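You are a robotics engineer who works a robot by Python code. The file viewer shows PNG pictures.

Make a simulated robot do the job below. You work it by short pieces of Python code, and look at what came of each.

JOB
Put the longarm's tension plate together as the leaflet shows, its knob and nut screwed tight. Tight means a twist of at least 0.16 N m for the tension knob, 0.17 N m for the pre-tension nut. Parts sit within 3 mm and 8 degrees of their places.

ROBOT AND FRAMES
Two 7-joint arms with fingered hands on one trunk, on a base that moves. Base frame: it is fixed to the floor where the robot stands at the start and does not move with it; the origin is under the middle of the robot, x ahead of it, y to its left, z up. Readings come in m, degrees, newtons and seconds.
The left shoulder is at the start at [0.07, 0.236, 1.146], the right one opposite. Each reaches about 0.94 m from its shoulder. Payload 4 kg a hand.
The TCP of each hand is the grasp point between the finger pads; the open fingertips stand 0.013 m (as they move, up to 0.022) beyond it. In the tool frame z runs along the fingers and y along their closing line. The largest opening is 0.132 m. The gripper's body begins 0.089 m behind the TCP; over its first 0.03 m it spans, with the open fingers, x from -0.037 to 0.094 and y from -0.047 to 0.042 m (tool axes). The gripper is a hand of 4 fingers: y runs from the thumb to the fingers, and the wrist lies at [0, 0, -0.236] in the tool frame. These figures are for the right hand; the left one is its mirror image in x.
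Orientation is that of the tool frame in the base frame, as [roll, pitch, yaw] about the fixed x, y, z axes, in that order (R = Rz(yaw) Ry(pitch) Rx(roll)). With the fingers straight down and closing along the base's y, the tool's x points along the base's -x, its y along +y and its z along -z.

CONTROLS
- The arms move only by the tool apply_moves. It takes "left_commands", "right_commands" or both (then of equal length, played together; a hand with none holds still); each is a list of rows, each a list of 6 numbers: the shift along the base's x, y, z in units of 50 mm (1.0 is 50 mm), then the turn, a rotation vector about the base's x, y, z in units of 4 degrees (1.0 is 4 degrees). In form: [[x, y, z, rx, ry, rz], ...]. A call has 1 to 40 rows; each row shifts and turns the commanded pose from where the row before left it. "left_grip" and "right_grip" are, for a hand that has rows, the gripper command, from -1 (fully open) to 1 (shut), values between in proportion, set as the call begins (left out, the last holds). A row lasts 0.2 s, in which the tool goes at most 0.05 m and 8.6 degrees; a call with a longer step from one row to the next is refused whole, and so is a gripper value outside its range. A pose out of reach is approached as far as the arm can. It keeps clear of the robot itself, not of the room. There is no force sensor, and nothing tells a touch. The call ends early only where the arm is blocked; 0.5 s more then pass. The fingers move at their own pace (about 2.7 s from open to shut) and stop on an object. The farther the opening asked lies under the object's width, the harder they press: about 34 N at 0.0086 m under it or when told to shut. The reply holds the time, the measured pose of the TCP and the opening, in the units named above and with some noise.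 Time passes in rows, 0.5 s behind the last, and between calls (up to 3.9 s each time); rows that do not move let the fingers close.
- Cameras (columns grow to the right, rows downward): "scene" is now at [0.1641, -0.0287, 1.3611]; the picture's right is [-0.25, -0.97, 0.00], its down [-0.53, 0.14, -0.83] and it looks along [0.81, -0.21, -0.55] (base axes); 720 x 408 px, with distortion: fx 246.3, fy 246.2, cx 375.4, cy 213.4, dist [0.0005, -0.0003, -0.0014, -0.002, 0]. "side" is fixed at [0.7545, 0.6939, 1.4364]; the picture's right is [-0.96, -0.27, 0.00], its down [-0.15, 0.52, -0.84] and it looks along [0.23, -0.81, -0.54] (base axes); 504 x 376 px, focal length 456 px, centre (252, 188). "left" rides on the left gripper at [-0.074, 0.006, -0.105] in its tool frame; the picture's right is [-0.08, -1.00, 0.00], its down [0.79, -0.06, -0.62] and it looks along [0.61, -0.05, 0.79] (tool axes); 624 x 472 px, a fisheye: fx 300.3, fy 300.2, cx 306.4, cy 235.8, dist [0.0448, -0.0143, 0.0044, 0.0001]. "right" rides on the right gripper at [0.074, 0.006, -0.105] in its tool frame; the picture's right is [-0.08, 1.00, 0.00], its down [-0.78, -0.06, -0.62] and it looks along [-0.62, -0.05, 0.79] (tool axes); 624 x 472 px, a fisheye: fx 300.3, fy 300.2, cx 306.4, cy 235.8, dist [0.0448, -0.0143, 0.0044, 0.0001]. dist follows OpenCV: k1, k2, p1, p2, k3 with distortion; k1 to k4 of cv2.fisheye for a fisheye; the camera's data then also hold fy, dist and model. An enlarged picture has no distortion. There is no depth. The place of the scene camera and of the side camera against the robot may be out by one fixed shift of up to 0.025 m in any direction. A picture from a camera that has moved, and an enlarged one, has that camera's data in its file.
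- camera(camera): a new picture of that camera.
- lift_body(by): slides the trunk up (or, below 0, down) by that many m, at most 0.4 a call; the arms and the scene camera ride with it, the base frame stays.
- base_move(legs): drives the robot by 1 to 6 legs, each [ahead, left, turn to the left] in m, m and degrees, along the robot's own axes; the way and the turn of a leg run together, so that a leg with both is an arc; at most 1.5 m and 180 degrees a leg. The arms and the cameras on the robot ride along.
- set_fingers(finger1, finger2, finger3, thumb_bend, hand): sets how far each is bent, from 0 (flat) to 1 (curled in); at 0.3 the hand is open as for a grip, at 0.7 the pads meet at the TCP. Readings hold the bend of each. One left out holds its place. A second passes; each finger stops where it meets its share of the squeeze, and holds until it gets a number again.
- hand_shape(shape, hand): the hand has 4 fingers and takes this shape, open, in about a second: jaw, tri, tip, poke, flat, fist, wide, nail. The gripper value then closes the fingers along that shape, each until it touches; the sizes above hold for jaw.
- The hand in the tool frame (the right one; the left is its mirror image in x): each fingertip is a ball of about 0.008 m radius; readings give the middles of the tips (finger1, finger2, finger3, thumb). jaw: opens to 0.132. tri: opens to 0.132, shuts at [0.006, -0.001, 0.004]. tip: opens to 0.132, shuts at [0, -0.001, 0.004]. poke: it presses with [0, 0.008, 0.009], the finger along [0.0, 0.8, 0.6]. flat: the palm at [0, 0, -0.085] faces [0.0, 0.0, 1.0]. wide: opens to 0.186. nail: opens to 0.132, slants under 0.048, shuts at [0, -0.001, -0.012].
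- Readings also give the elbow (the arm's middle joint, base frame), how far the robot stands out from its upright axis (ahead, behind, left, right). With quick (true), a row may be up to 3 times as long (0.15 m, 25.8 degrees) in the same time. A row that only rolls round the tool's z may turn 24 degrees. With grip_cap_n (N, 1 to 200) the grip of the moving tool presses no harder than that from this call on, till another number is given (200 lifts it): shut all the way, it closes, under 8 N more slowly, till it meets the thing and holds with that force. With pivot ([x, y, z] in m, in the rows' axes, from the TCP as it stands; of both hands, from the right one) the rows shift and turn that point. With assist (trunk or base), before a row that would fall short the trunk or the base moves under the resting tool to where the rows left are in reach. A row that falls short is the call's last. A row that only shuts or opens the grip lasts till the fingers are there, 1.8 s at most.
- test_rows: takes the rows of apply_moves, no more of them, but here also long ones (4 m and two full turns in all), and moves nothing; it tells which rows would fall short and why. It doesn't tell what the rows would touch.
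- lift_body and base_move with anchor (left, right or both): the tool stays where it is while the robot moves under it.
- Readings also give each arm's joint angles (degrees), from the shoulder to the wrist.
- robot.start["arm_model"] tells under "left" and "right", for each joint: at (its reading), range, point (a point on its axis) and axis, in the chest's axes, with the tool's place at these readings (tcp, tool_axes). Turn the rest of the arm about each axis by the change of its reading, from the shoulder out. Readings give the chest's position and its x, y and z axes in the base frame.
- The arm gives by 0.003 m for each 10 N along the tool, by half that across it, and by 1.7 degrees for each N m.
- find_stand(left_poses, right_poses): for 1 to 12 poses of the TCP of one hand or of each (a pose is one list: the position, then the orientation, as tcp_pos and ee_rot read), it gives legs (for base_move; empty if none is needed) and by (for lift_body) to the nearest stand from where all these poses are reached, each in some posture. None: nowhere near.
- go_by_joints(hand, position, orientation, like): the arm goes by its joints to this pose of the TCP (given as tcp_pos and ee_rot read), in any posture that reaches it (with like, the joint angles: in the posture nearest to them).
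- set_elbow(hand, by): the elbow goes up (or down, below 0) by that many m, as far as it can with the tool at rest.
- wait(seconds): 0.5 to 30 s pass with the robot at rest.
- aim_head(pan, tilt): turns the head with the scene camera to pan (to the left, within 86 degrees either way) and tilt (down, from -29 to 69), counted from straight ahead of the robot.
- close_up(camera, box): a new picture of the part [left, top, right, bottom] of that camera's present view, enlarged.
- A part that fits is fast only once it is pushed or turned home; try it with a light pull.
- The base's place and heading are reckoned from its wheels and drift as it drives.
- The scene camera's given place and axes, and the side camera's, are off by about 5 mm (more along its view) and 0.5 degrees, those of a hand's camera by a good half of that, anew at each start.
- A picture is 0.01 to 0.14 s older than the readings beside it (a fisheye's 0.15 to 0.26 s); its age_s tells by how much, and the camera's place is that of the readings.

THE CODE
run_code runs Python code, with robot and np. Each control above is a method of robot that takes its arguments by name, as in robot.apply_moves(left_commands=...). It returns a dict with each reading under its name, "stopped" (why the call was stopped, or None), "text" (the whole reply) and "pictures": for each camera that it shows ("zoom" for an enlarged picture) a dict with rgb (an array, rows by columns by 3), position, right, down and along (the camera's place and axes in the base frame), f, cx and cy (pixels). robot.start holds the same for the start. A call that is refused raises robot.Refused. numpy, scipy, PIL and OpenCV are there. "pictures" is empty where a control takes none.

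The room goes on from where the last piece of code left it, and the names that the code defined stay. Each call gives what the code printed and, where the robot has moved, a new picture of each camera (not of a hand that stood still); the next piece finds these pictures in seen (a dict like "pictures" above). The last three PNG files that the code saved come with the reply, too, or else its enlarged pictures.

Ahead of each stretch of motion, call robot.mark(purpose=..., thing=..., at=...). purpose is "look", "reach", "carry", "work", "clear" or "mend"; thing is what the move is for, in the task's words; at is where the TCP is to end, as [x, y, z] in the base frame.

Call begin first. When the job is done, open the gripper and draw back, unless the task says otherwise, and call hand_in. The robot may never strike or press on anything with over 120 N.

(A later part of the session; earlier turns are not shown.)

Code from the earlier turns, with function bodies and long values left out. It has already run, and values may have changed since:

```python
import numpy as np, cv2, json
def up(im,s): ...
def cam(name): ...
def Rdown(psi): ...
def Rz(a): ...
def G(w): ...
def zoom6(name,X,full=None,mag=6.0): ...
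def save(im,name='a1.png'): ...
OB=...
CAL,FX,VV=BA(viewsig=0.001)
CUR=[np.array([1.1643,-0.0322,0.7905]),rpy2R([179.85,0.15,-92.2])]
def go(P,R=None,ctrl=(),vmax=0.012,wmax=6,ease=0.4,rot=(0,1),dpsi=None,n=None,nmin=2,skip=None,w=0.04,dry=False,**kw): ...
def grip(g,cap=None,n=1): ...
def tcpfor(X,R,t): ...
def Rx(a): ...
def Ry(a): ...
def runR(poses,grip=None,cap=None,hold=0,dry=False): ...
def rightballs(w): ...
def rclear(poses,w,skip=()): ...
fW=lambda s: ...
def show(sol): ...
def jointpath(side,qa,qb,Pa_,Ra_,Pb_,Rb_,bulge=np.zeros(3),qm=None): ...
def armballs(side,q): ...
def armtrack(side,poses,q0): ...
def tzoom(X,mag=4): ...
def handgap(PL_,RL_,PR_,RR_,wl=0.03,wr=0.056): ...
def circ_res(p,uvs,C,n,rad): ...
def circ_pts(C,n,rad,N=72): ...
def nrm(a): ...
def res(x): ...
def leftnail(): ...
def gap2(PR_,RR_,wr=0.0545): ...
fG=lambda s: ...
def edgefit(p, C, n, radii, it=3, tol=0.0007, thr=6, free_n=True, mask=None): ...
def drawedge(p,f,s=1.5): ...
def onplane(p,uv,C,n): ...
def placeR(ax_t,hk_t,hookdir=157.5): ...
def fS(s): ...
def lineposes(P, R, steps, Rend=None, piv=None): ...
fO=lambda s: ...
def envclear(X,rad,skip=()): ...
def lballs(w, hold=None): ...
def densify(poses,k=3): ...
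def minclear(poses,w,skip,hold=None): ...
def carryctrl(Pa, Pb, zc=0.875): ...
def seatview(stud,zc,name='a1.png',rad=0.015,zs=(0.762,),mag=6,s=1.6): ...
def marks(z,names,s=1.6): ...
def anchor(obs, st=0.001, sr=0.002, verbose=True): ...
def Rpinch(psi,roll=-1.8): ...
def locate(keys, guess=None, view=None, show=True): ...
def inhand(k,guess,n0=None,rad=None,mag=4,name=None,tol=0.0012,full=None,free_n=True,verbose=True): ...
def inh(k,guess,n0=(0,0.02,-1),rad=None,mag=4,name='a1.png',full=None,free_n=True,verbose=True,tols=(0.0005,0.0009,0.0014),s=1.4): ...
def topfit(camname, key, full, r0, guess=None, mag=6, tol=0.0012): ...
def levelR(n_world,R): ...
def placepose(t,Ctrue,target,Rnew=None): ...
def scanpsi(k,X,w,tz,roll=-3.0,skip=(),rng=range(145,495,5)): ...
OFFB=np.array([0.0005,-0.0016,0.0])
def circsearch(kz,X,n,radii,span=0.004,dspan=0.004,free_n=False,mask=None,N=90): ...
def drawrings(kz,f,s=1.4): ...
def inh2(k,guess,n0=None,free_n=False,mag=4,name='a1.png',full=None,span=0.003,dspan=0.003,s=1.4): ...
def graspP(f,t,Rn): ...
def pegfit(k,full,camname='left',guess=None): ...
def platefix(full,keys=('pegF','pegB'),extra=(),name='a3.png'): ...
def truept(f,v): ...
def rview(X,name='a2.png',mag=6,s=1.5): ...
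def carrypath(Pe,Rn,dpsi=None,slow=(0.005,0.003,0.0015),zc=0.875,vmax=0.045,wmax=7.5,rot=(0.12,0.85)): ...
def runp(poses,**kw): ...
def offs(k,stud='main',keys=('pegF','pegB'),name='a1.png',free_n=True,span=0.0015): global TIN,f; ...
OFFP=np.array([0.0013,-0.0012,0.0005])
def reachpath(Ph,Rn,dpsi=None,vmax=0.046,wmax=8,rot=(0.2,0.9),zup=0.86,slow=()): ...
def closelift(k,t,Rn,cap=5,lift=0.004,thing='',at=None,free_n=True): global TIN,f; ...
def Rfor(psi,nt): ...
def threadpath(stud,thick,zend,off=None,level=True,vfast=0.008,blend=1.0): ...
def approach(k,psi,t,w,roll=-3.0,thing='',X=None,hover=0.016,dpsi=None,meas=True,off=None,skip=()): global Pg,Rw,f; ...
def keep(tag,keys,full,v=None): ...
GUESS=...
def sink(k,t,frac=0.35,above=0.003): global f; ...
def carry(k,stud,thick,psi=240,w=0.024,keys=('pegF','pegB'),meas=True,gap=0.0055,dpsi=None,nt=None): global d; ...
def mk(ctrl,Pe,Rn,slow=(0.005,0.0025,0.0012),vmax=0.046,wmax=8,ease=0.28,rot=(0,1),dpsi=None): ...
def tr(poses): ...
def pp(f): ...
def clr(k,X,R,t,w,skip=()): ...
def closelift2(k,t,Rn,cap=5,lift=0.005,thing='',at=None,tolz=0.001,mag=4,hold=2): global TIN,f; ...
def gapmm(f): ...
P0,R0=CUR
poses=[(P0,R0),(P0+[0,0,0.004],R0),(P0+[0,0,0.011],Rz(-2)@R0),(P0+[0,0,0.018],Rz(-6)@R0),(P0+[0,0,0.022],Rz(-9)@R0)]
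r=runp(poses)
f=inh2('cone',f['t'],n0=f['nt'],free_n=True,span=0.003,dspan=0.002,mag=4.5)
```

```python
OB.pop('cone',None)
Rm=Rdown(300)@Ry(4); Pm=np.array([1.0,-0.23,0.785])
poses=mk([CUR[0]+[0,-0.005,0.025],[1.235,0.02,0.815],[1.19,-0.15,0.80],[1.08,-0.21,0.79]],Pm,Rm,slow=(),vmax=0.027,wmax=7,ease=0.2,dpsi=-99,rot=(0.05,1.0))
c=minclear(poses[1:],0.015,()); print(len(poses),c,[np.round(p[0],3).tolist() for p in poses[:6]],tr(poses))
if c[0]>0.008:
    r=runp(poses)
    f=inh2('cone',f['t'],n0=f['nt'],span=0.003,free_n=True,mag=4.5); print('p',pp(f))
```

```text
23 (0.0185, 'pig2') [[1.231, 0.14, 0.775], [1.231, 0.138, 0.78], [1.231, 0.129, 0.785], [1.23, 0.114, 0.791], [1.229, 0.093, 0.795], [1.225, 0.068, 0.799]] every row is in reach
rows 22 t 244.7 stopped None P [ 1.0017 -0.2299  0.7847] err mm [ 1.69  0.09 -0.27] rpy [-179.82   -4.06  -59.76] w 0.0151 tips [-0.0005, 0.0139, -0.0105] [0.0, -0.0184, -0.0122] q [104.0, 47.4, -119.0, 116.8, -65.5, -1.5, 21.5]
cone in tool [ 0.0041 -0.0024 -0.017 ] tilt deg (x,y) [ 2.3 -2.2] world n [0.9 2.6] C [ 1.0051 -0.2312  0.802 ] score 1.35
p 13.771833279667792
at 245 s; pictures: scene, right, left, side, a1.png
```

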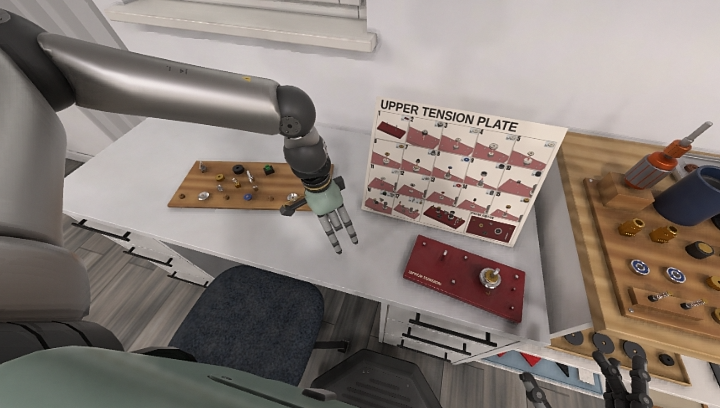

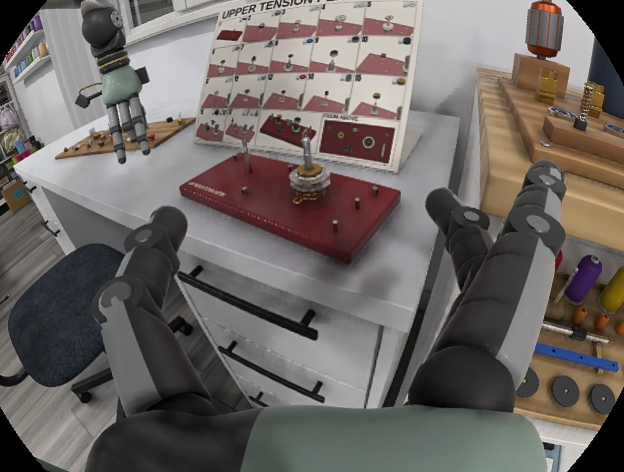

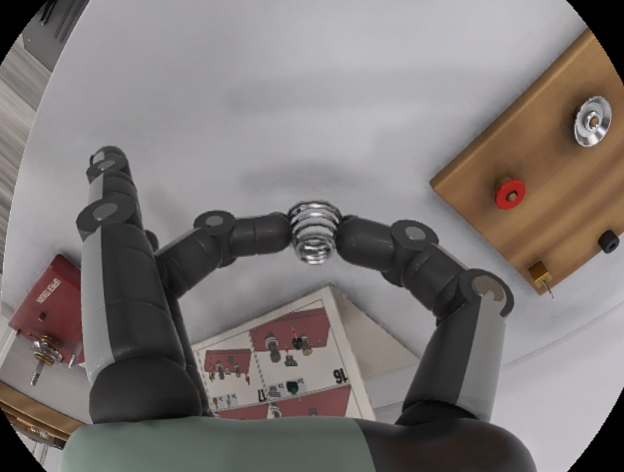

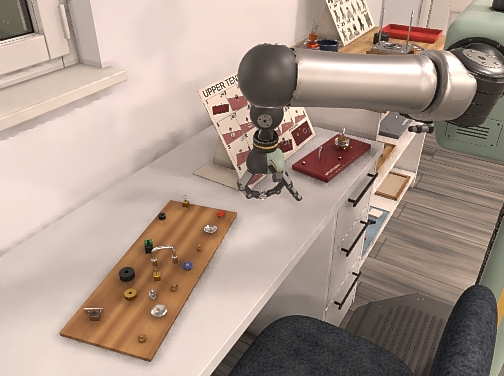

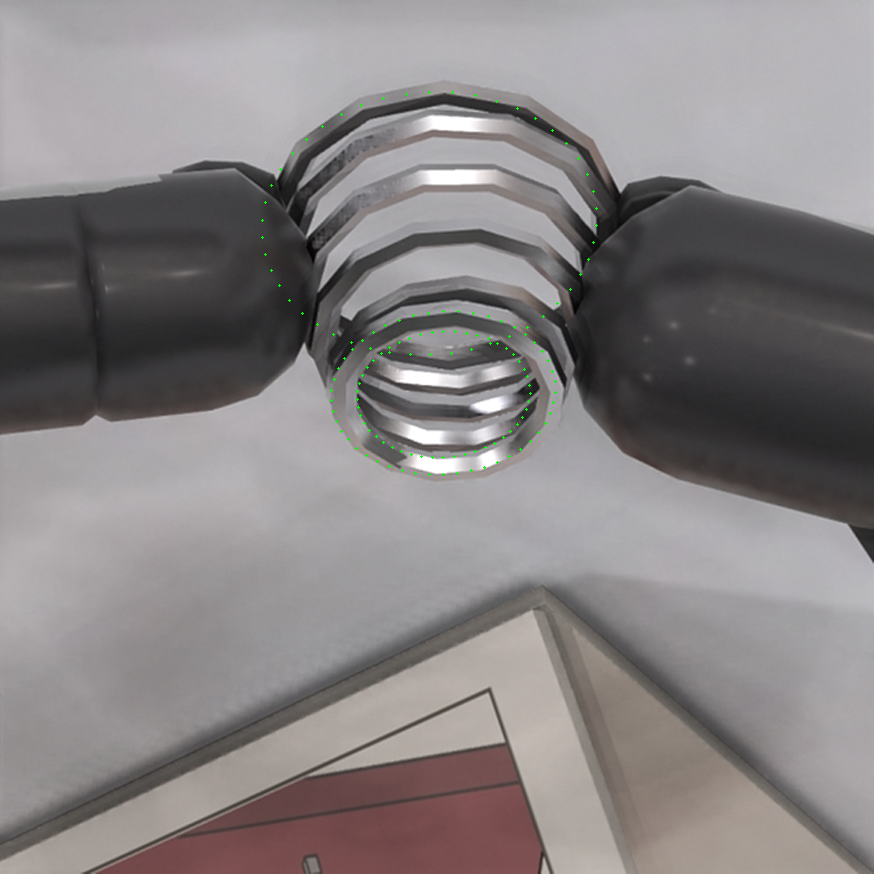

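```python
TIN=np.array([0.001,-0.0022,-0.0208]); NT=np.array([np.sin(np.radians(3.7)),0,-1.])
Rh=Rfor(240,NT); Pe=tcpfor(FX['main']+[0,0,0.018+0.006],Rh,TIN)-OFFP+[0,0.0007,0]
poses=mk([[0.95,-0.29,0.81],[0.885,-0.46,0.865],np.r_[Pe[:2],0.875],np.r_[Pe[:2],0.86]],Pe,Rh,slow=(0.004,0.003,0.002,0.001),vmax=0.03,wmax=7,ease=0.2,dpsi=-60,rot=(0,0.85))
c=minclear(poses,0.015,()); print(len(poses),c,minclear(poses[:-5],0.015,()))
if c[0]>0.002:
    r=runp(poses,hold=1)
    f=inh2('cone',TIN,n0=NT,span=0.002,dspan=0.0003,free_n=True,mag=4.5); print('p',pp(f))
    v=platefix(f['full'],name=None); Ct=truept(f,v); print('top off',((Ct-FX['main'])*1e3).round(2),'base off',((Ct-0.018*f['n']-FX['main'])*1e3).round(2),'OFF',((Ct-CUR[0]-CUR[1]@f['t'])*1e3).round(2))
    z=rview(FX['main']+[0,0,0.008])
```

```text
24 (0.0064, 'main') (0.0206, 'main')
rows 24 t 250.2 stopped None P [ 0.8463 -0.604   0.8322] err mm [ 1.19 -2.43  0.1 ] rpy [-179.76   -3.93 -119.57] w 0.0151 tips [-0.0005, 0.0139, -0.0105] [0.0, -0.0184, -0.0122] q [106.9, -13.6, -108.1, 88.5, -64.0, 16.8, -1.2]
cone in tool [ 0.0012 -0.0024 -0.0206] tilt deg (x,y) [2.8 0.2] world n [0.2 1.2] C [ 0.8484 -0.605   0.8529] score 1.41
p 13.771823063951153
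anchor [-1.29  0.13 -0.24] [0.   0.01 0.01] res [0.2 0.2]
top off [-1.36 -0.6  23.23] base off [-1.41 -0.98  5.23] OFF [-0.12 -2.17 -0.12]
at 250 s; pictures: scene, right, left, side, a1.png, a2.png
```

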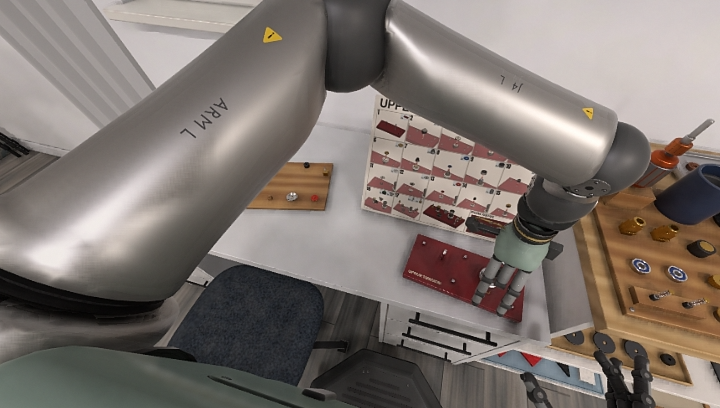

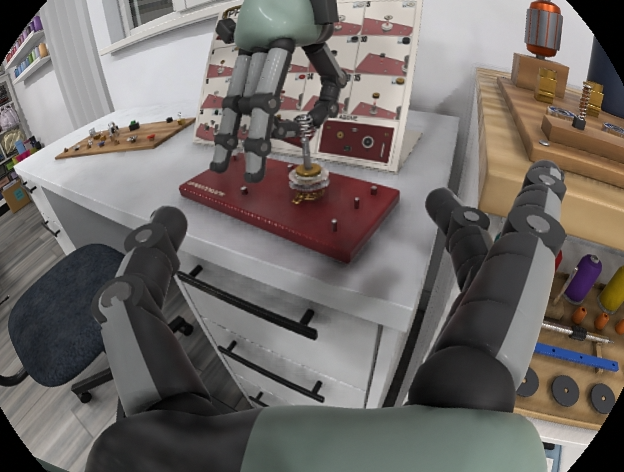

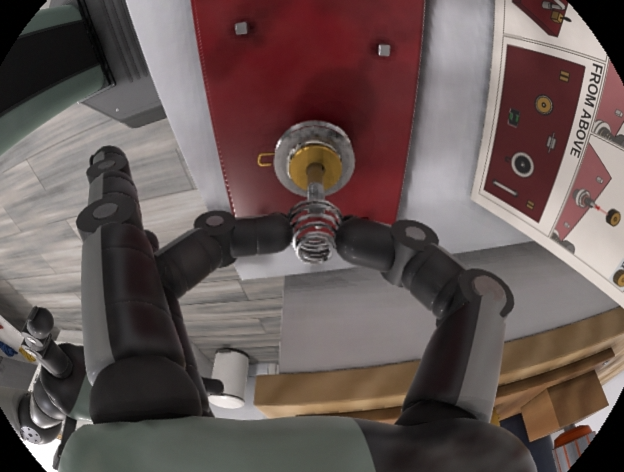

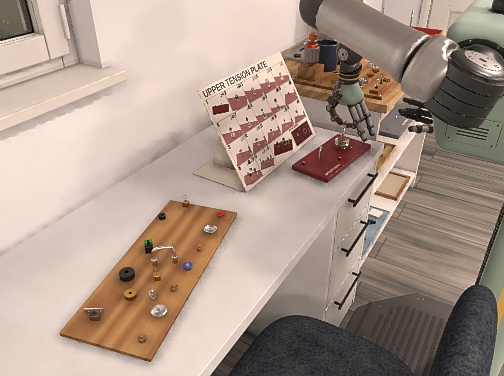

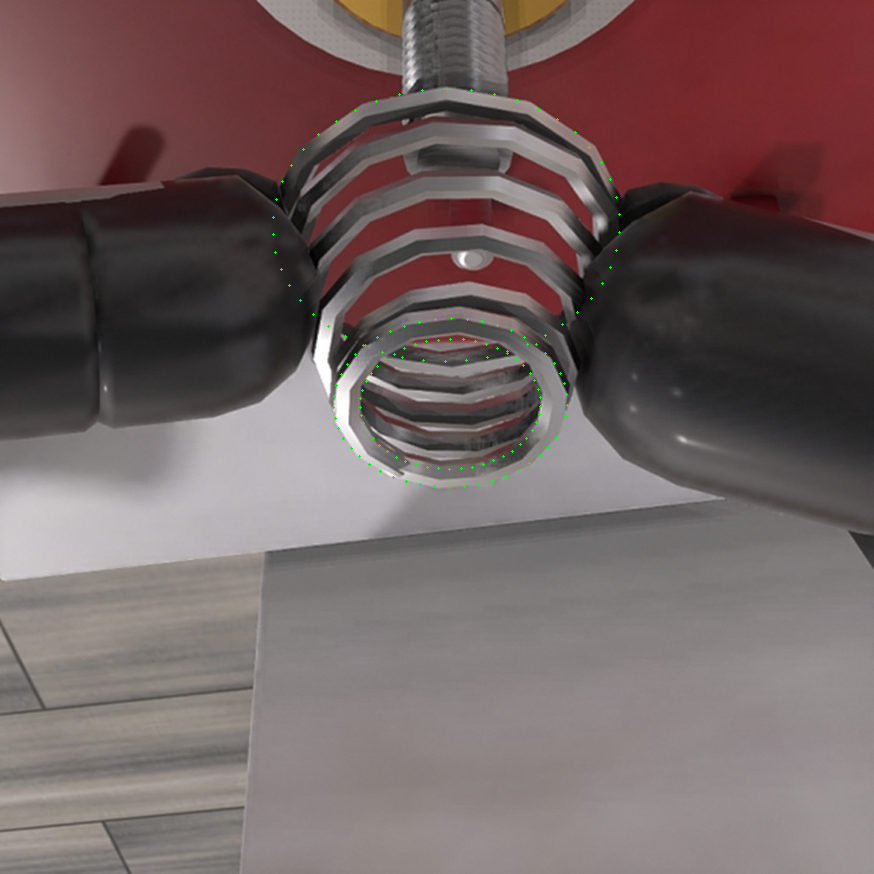

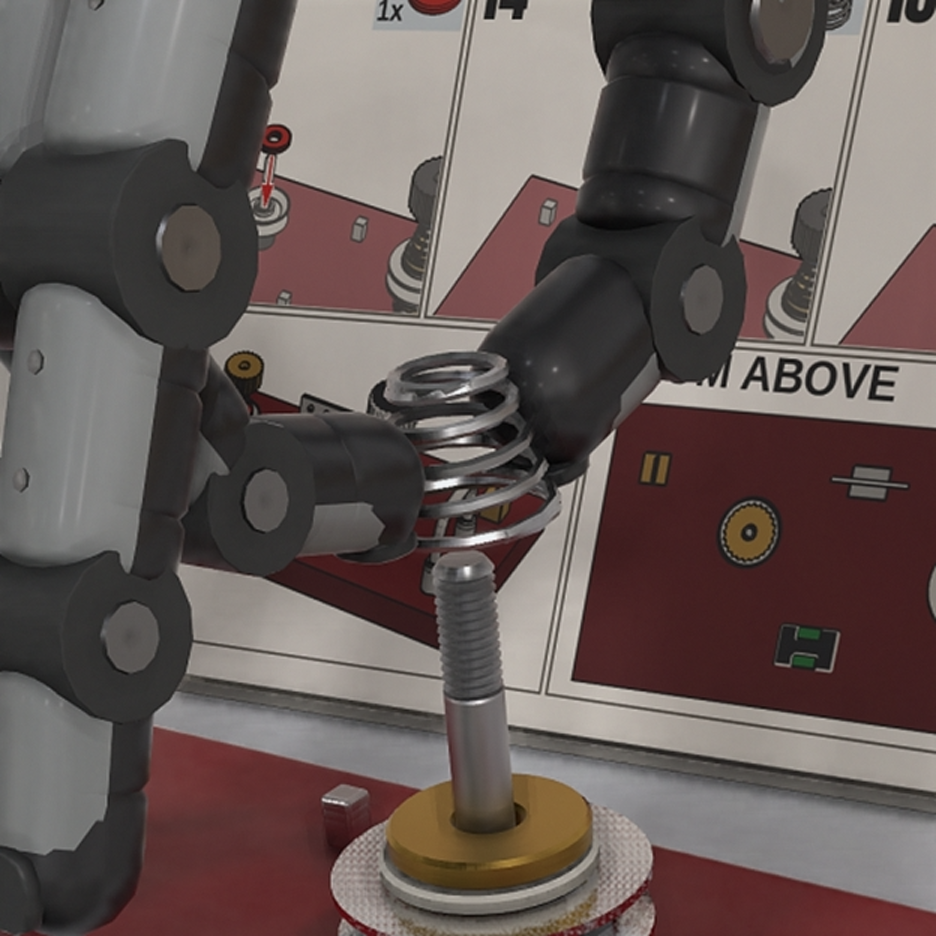

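```python
P0=CUR[0].copy(); dd=np.array([0.0007,0.0002,0])
r=runp([(P0,CUR[1])]+[(P0+dd+[0,0,-z_],CUR[1]) for z_ in (0.002,0.004,0.006,0.008,0.0105)])
f=inh2('cone',TIN,n0=NT,span=0.002,dspan=0.0003,free_n=True,mag=4.5); print('p',pp(f))
v=platefix(f['full'],name=None); Ct=truept(f,v); print('top off',((Ct-FX['main'])*1e3).round(2),'base off',((Ct-0.018*f['n']-FX['main'])*1e3).round(2),'OFF',((Ct-CUR[0]-CUR[1]@f['t'])*1e3).round(2))
z=rview(FX['main']+[0,0,0.008])
```

```text
rows 5 t 251.7 stopped None P [ 0.846  -0.6013  0.8218] err mm [0.14 0.16 0.16] rpy [-179.92   -3.84 -120.09] w 0.015 tips [-0.0005, 0.0139, -0.0105] [0.0, -0.0184, -0.0122] q [107.0, -14.2, -110.1, 88.3, -62.1, 17.1, -1.2]
cone in tool [ 0.0009 -0.0025 -0.0204] tilt deg (x,y) [0.8 0.2] world n [1.3 2.8] C [ 0.8483 -0.6021  0.8422] score 1.32
p 13.339796327905031
anchor [ 0.78 -0.96 -0.19] [-0.   -0.    0.03] res [0.5 0.5]
top off [ 0.62  1.26 12.53] base off [ 0.2   0.38 -5.45] OFF [ 0.97 -0.76 -0.02]
at 252 s; pictures: scene, left, side, a1.png, a2.png
```

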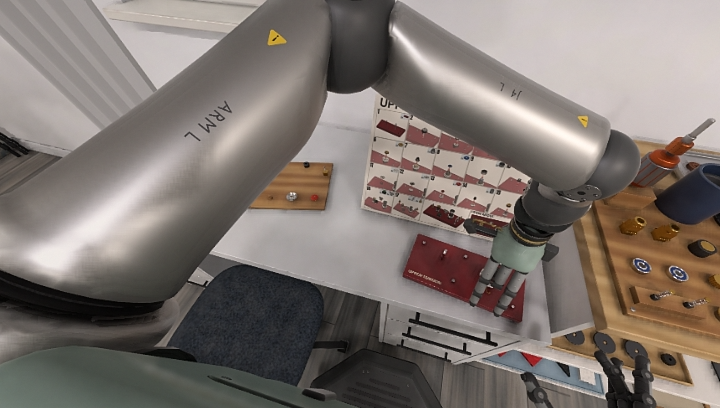

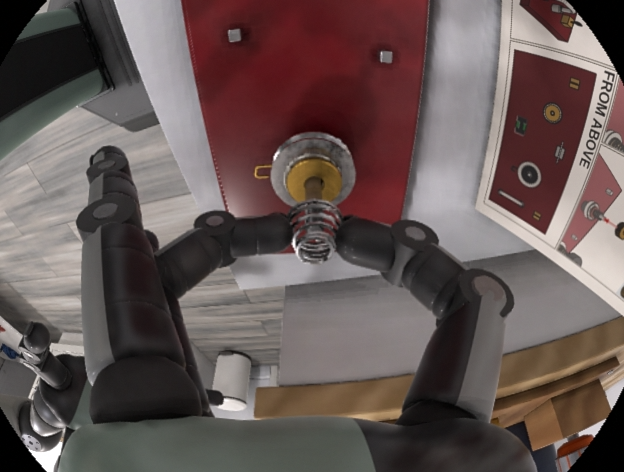

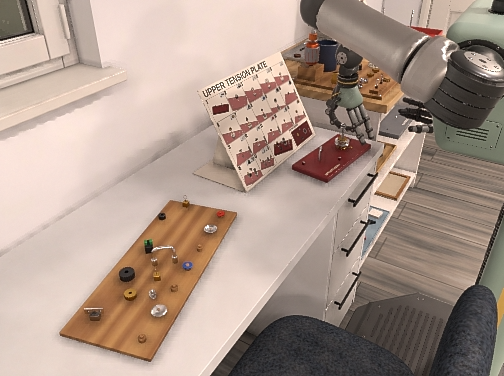

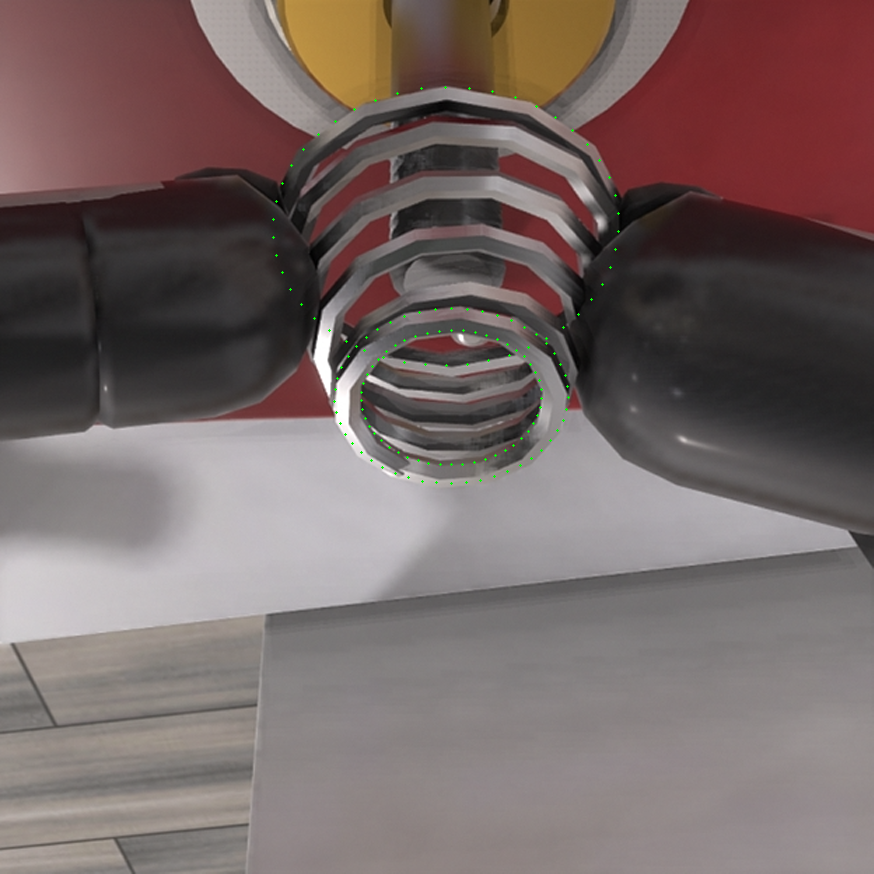

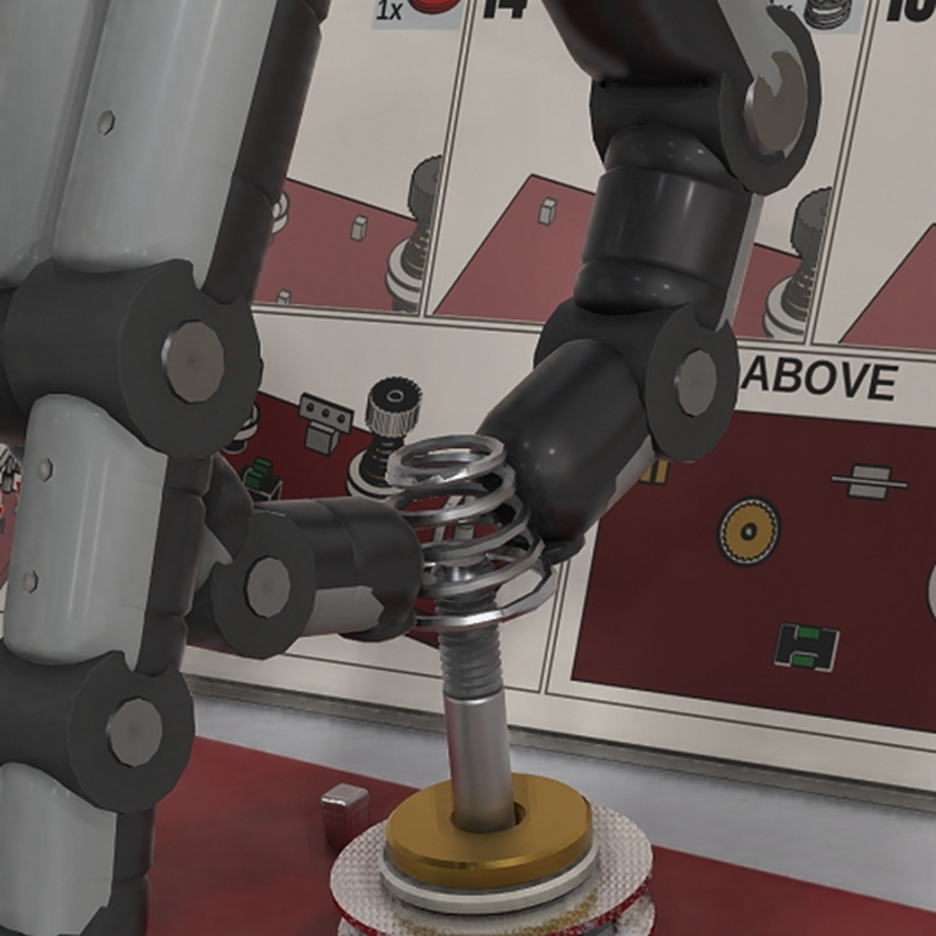

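```python
Pn=CUR[0]+[-0.0003,-0.0007,0]; Pn[2]=0.7940
r=go(Pn,ctrl=[np.r_[Pn[:2],CUR[0][2]-0.002]],vmax=0.006,skip=('main',),w=0.015)
z=zoom6('right',[*FX['main'][:2],0.805],None,6); a=z['rgb']
robot.mark(purpose='clear',thing='cone spring',at=[float(x) for x in CUR[0]])
r=grip(G(0.031))
k_=seatview('main',0.805,'a2.png',zs=(0.8134,),rad=0.00725); save(a,'a1.png')
```

```text
clear (0.0208, 'hook')
rows 7 t 253.3 stopped None P [ 0.847  -0.6031  0.7935] err mm [ 1.48 -0.97 -0.49] rpy [-179.92   -3.84 -120.05] w 0.015 tips [-0.0005, 0.0139, -0.0105] [0.0, -0.0184, -0.0122] q [104.1, -15.3, -112.4, 86.8, -60.6, 14.9, -1.9]
t 255.2 stopped None w 0.0301 tips [-0.0005, 0.023, -0.0101] [0.0001, -0.0265, -0.0113] [0.8469, -0.6043, 0.7938] [-179.8, -3.8, -120.0]
at 255 s; pictures: scene, left, side, a2.png, a1.png
```

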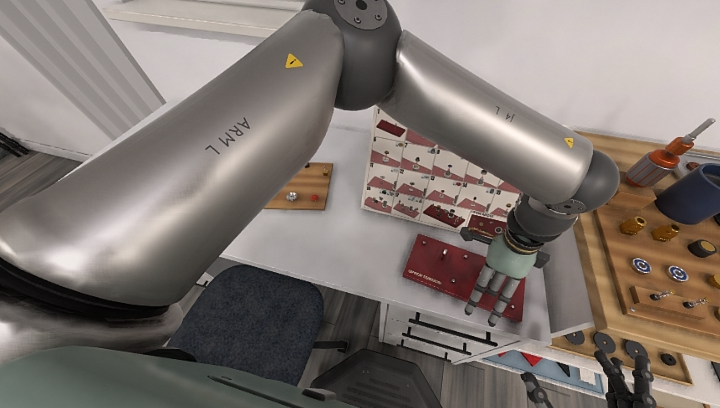

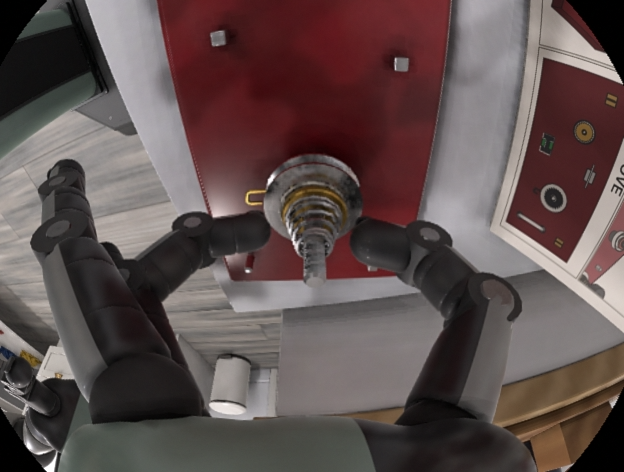

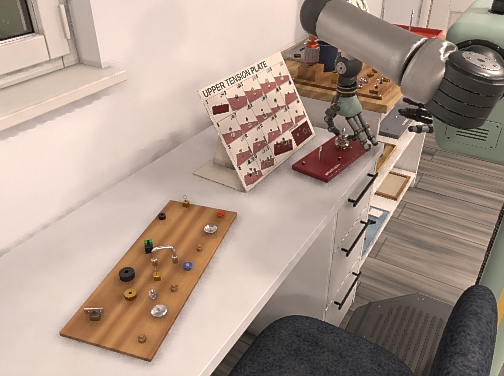

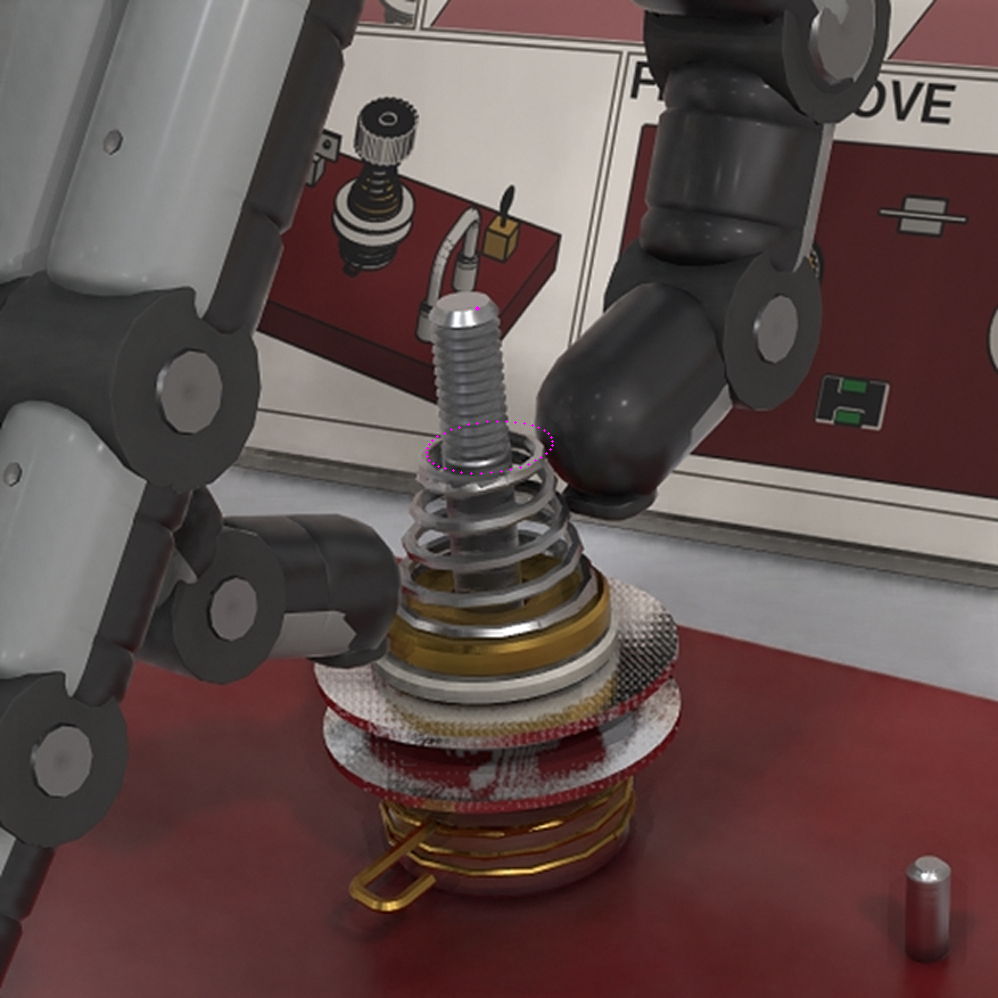

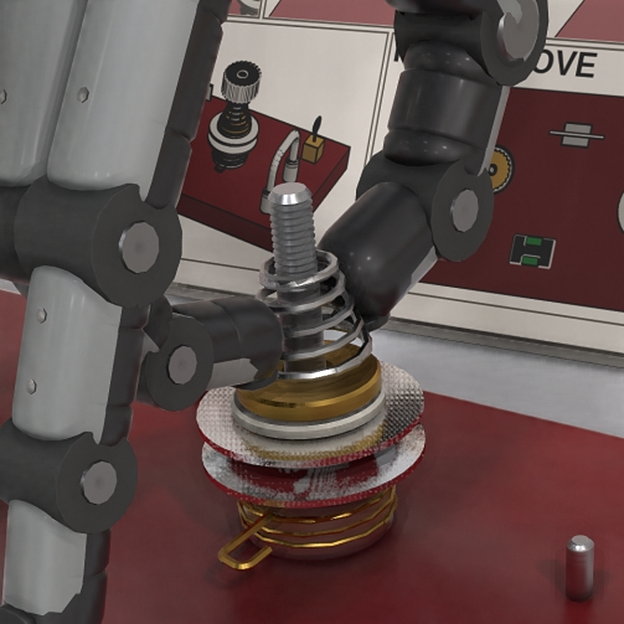

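```python
OB['main']=OB['main'][:3]+[(FX['main'][0],FX['main'][1],0.012,0.80),(FX['main'][0],FX['main'][1],0.0095,0.807),(FX['main'][0],FX['main'][1],0.0075,0.8135)]
scanpsi('blue',FX['blue'],0.030,-0.0138)
scanpsi('knob',[1.211,0.0947,0.768],0.040,-0.021,roll=-2)
scanpsi('spacer',FX['spacer'],0.027,-0.0158,roll=0)
```

```text
blue 185:3 190:3 195:5 200:8 205:10 210:8 215:6 220:3 290:3 295:6 330:4 335:9 340:5 345:2 350:3 355:3 360:3 365:3 370:2 375:3 380:7 385:9 390:9 395:7 400:4
knob 425:4 430:8 435:11 440:6 445:2 485:3 490:2
spacer 145:6 150:4 155:5 160:6 165:6 190:5 215:5 220:14 225:21 230:28 235:20 240:14 245:9 250:8 255:10 260:15 265:14 270:9 275:8 280:10 285:15 290:14 295:9 300:3 365:4 370:9 375:14 380:20 385:26 390:32 395:37 400:42 405:47 410:49 415:49 420:49 425:49 430:50 435:51 440:53 445:51 450:48 455:44 460:40 465:36 470:33 475:29 480:25 485:20 490:16
at 255 s; pictures: none, as the robot has not moved
```

```python
for psi in (291,293,295,297,299): print(psi,clr('blue',FX['blue'],Rpinch(psi,-3),[0,-0.002,-0.0138],0.029))
TBL=np.array([0,-0.002,-0.0138])
Rw=Rpinch(294,-3); Pg=tcpfor(FX['blue'],Rw,TBL)-OFFB; Ph=Pg+[0,0,0.02]
ctrl=[np.r_[CUR[0][:2],0.86],np.r_[CUR[0][:2],0.86]]+carryctrl(Ph,CUR[0])[::-1]+[np.r_[Ph[:2],0.86],np.r_[Ph[:2],0.83]]
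poses=mk(ctrl,Ph,Rw,slow=(0.009,0.006,0.003,0.0012),rot=(0.2,0.75))
print(len(poses),minclear(poses[2:],0.029,('blue','pin_blue')),minclear([(Ph,Rw),(Pg,Rw)],0.029,('blue','pin_blue','board','desk')),tr(poses))
print([np.round(p[0],3).tolist() for p in poses[-9:]])
```

```text
291 (0.0045, 'handle')
293 (0.0066, 'handle')
295 (0.006, 'pig1')
297 (0.0043, 'pig1')
299 (0.0026, 'pig1')
25 (0.0099, 'handle') (0.0054, 'pig1') every row is in reach
[[1.065, -0.037, 0.862], [1.083, 0.003, 0.848], [1.095, 0.028, 0.824], [1.096, 0.032, 0.799], [1.096, 0.032, 0.786], [1.096, 0.032, 0.777], [1.096, 0.032, 0.771], [1.096, 0.032, 0.768], [1.096, 0.032, 0.767]]
at 255 s; pictures: scene, side
```

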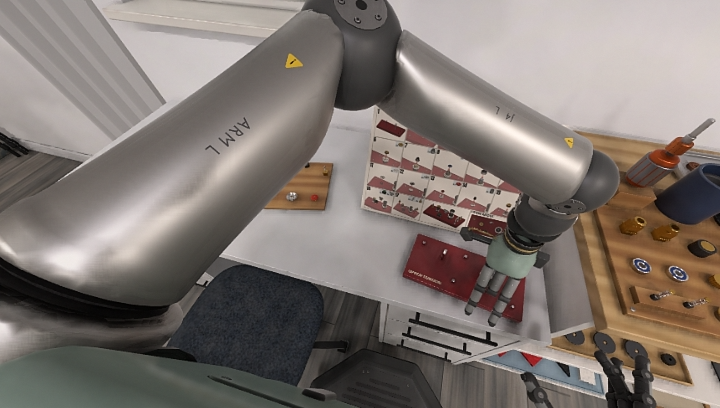

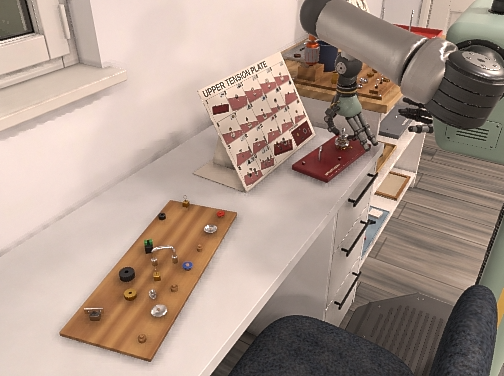

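```python
import inspect
s=cam('scene'); save(up(s['rgb'],2),'a1.png'); sd=cam('side'); save(up(sd['rgb'],2.5),'a2.png'); r_=cam('right'); save(up(r_['rgb'],2),'a3.png')
print(len(poses),poses[0][0],poses[-1][0],Pg,TBL)
```

```text
25 [ 0.8455 -0.6021  0.794 ] [1.0964 0.0319 0.7668] [1.0964 0.0319 0.7468] [ 0.     -0.002  -0.0138]
at 255 s; pictures: a1.png, a2.png, a3.png
```

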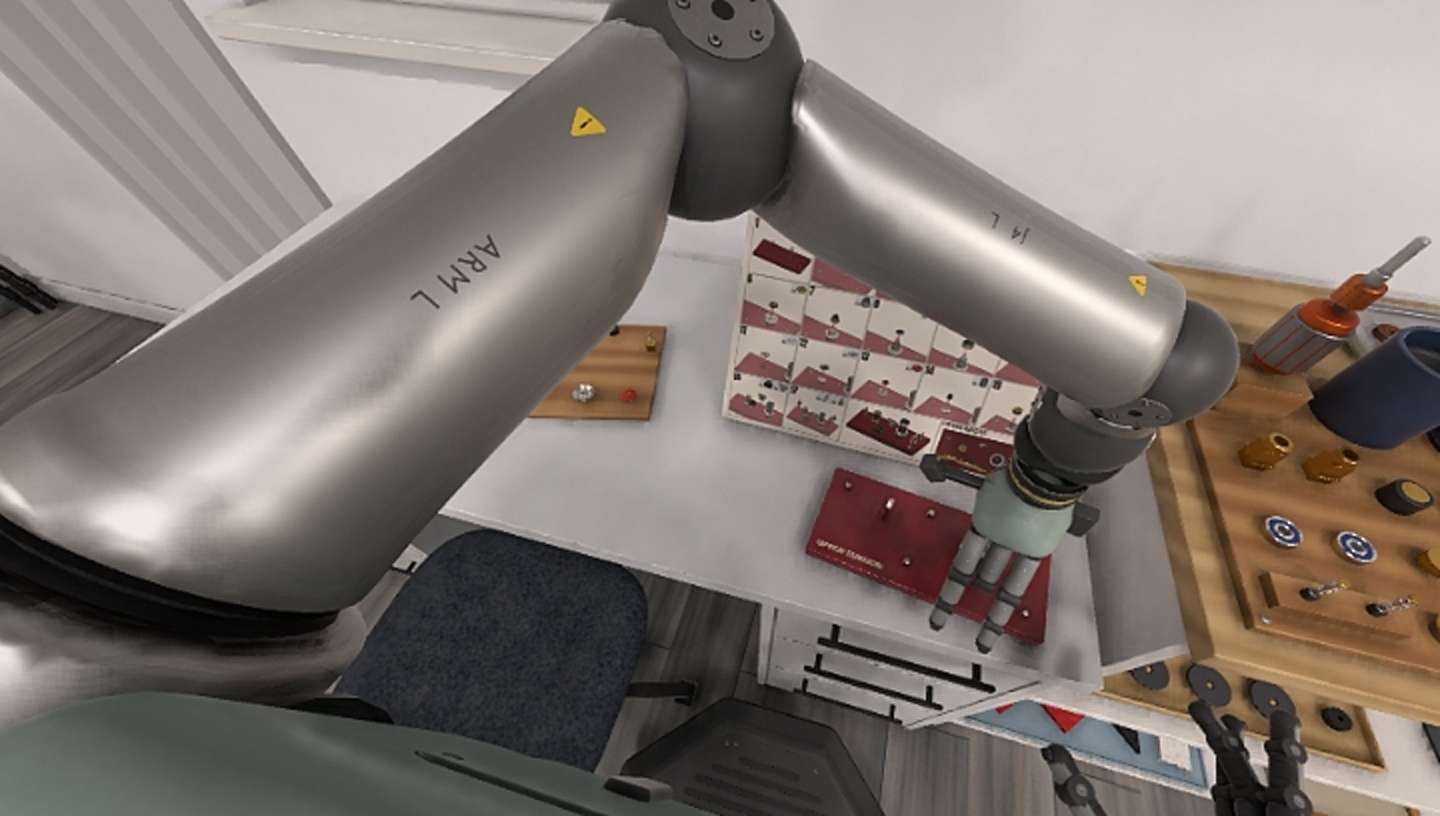

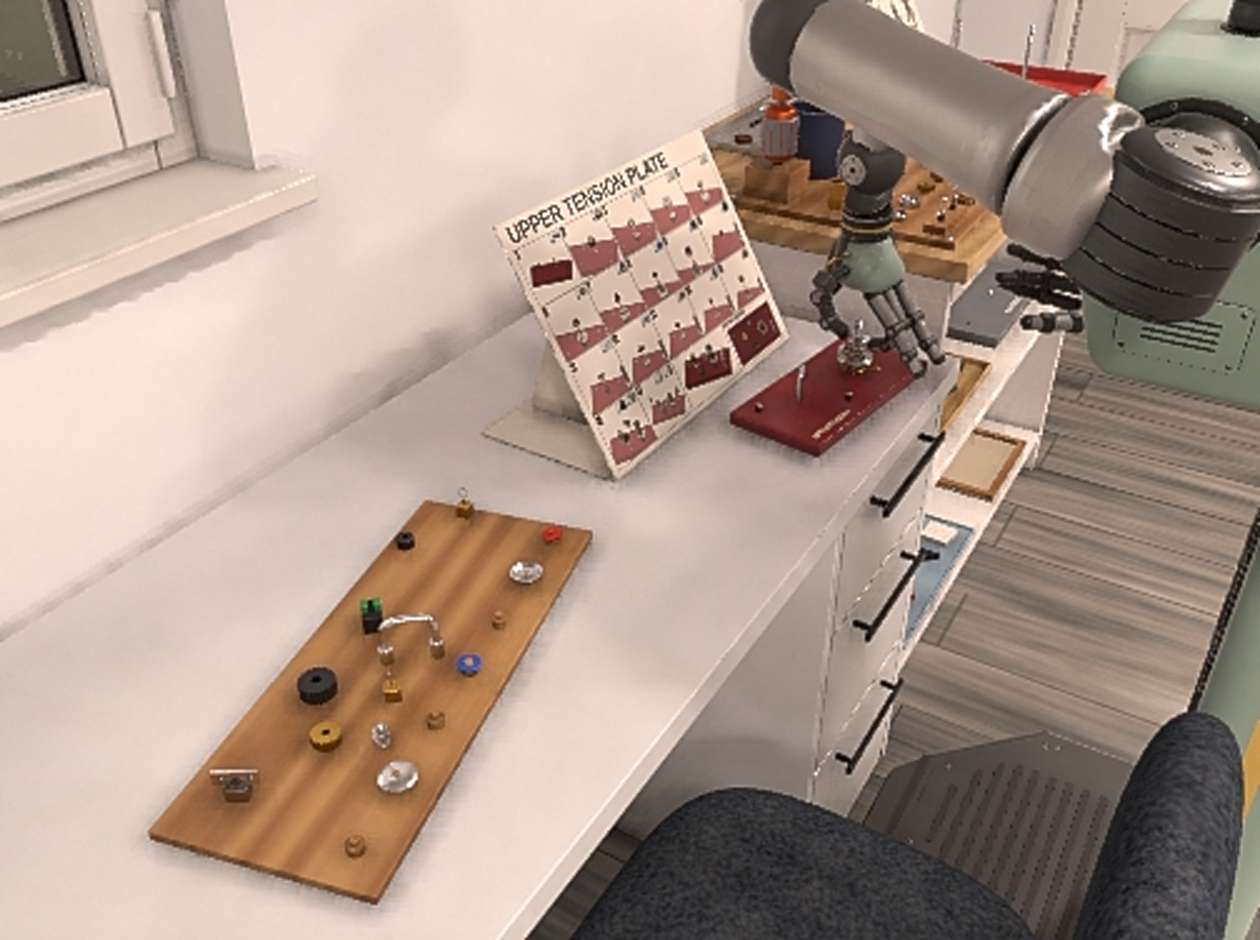

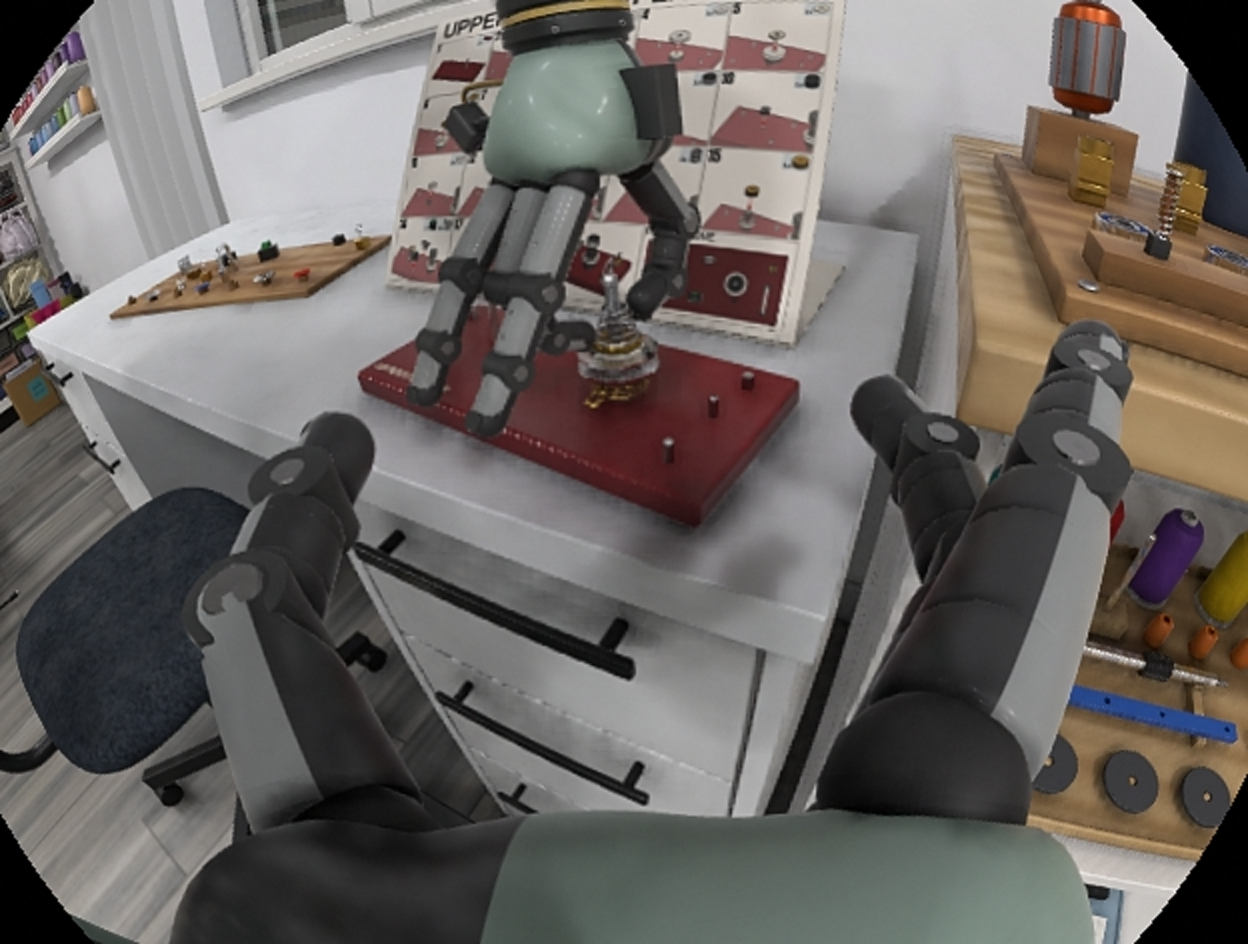

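```python
robot.mark(purpose='reach',thing='blue washer',at=[float(x) for x in Pg])
r=runp(poses,grip=G(0.029),hold=1)
f=inh2('blue',np.array(TBL)+[0,0,0.02],span=0.004); print('to grasp',((graspP(f,TBL,Rw)-Pg)*1e3).round(1))
save(up(f['full']['rgb'],2),'a2.png')
keep('bluehover',GUESS,f['full'])
k_=seatview('main',0.80,name='a3.png',zs=(0.813,),rad=0.0075)
```

```text
rows 25 t 261.0 stopped None P [1.0978 0.032  0.7669] err mm [1.43 0.13 0.15] rpy [177.09   0.02 -65.67] w 0.0288 tips [-0.0003, 0.0226, -0.0113] [0.0001, -0.024, -0.0114] q [107.4, 64.4, -128.4, 84.0, -69.7, 12.0, -32.7]
blue in tool [ 0.0033 -0.0024  0.0044] tilt deg (x,y) [-0.   2.9] world n [0. 0.] C [1.1011 0.0299 0.7624] score 1.0
to grasp [ 0.8 -3.2  1.8]
at 261 s; pictures: scene, right, left, side, a1.png, a2.png, a3.png
```

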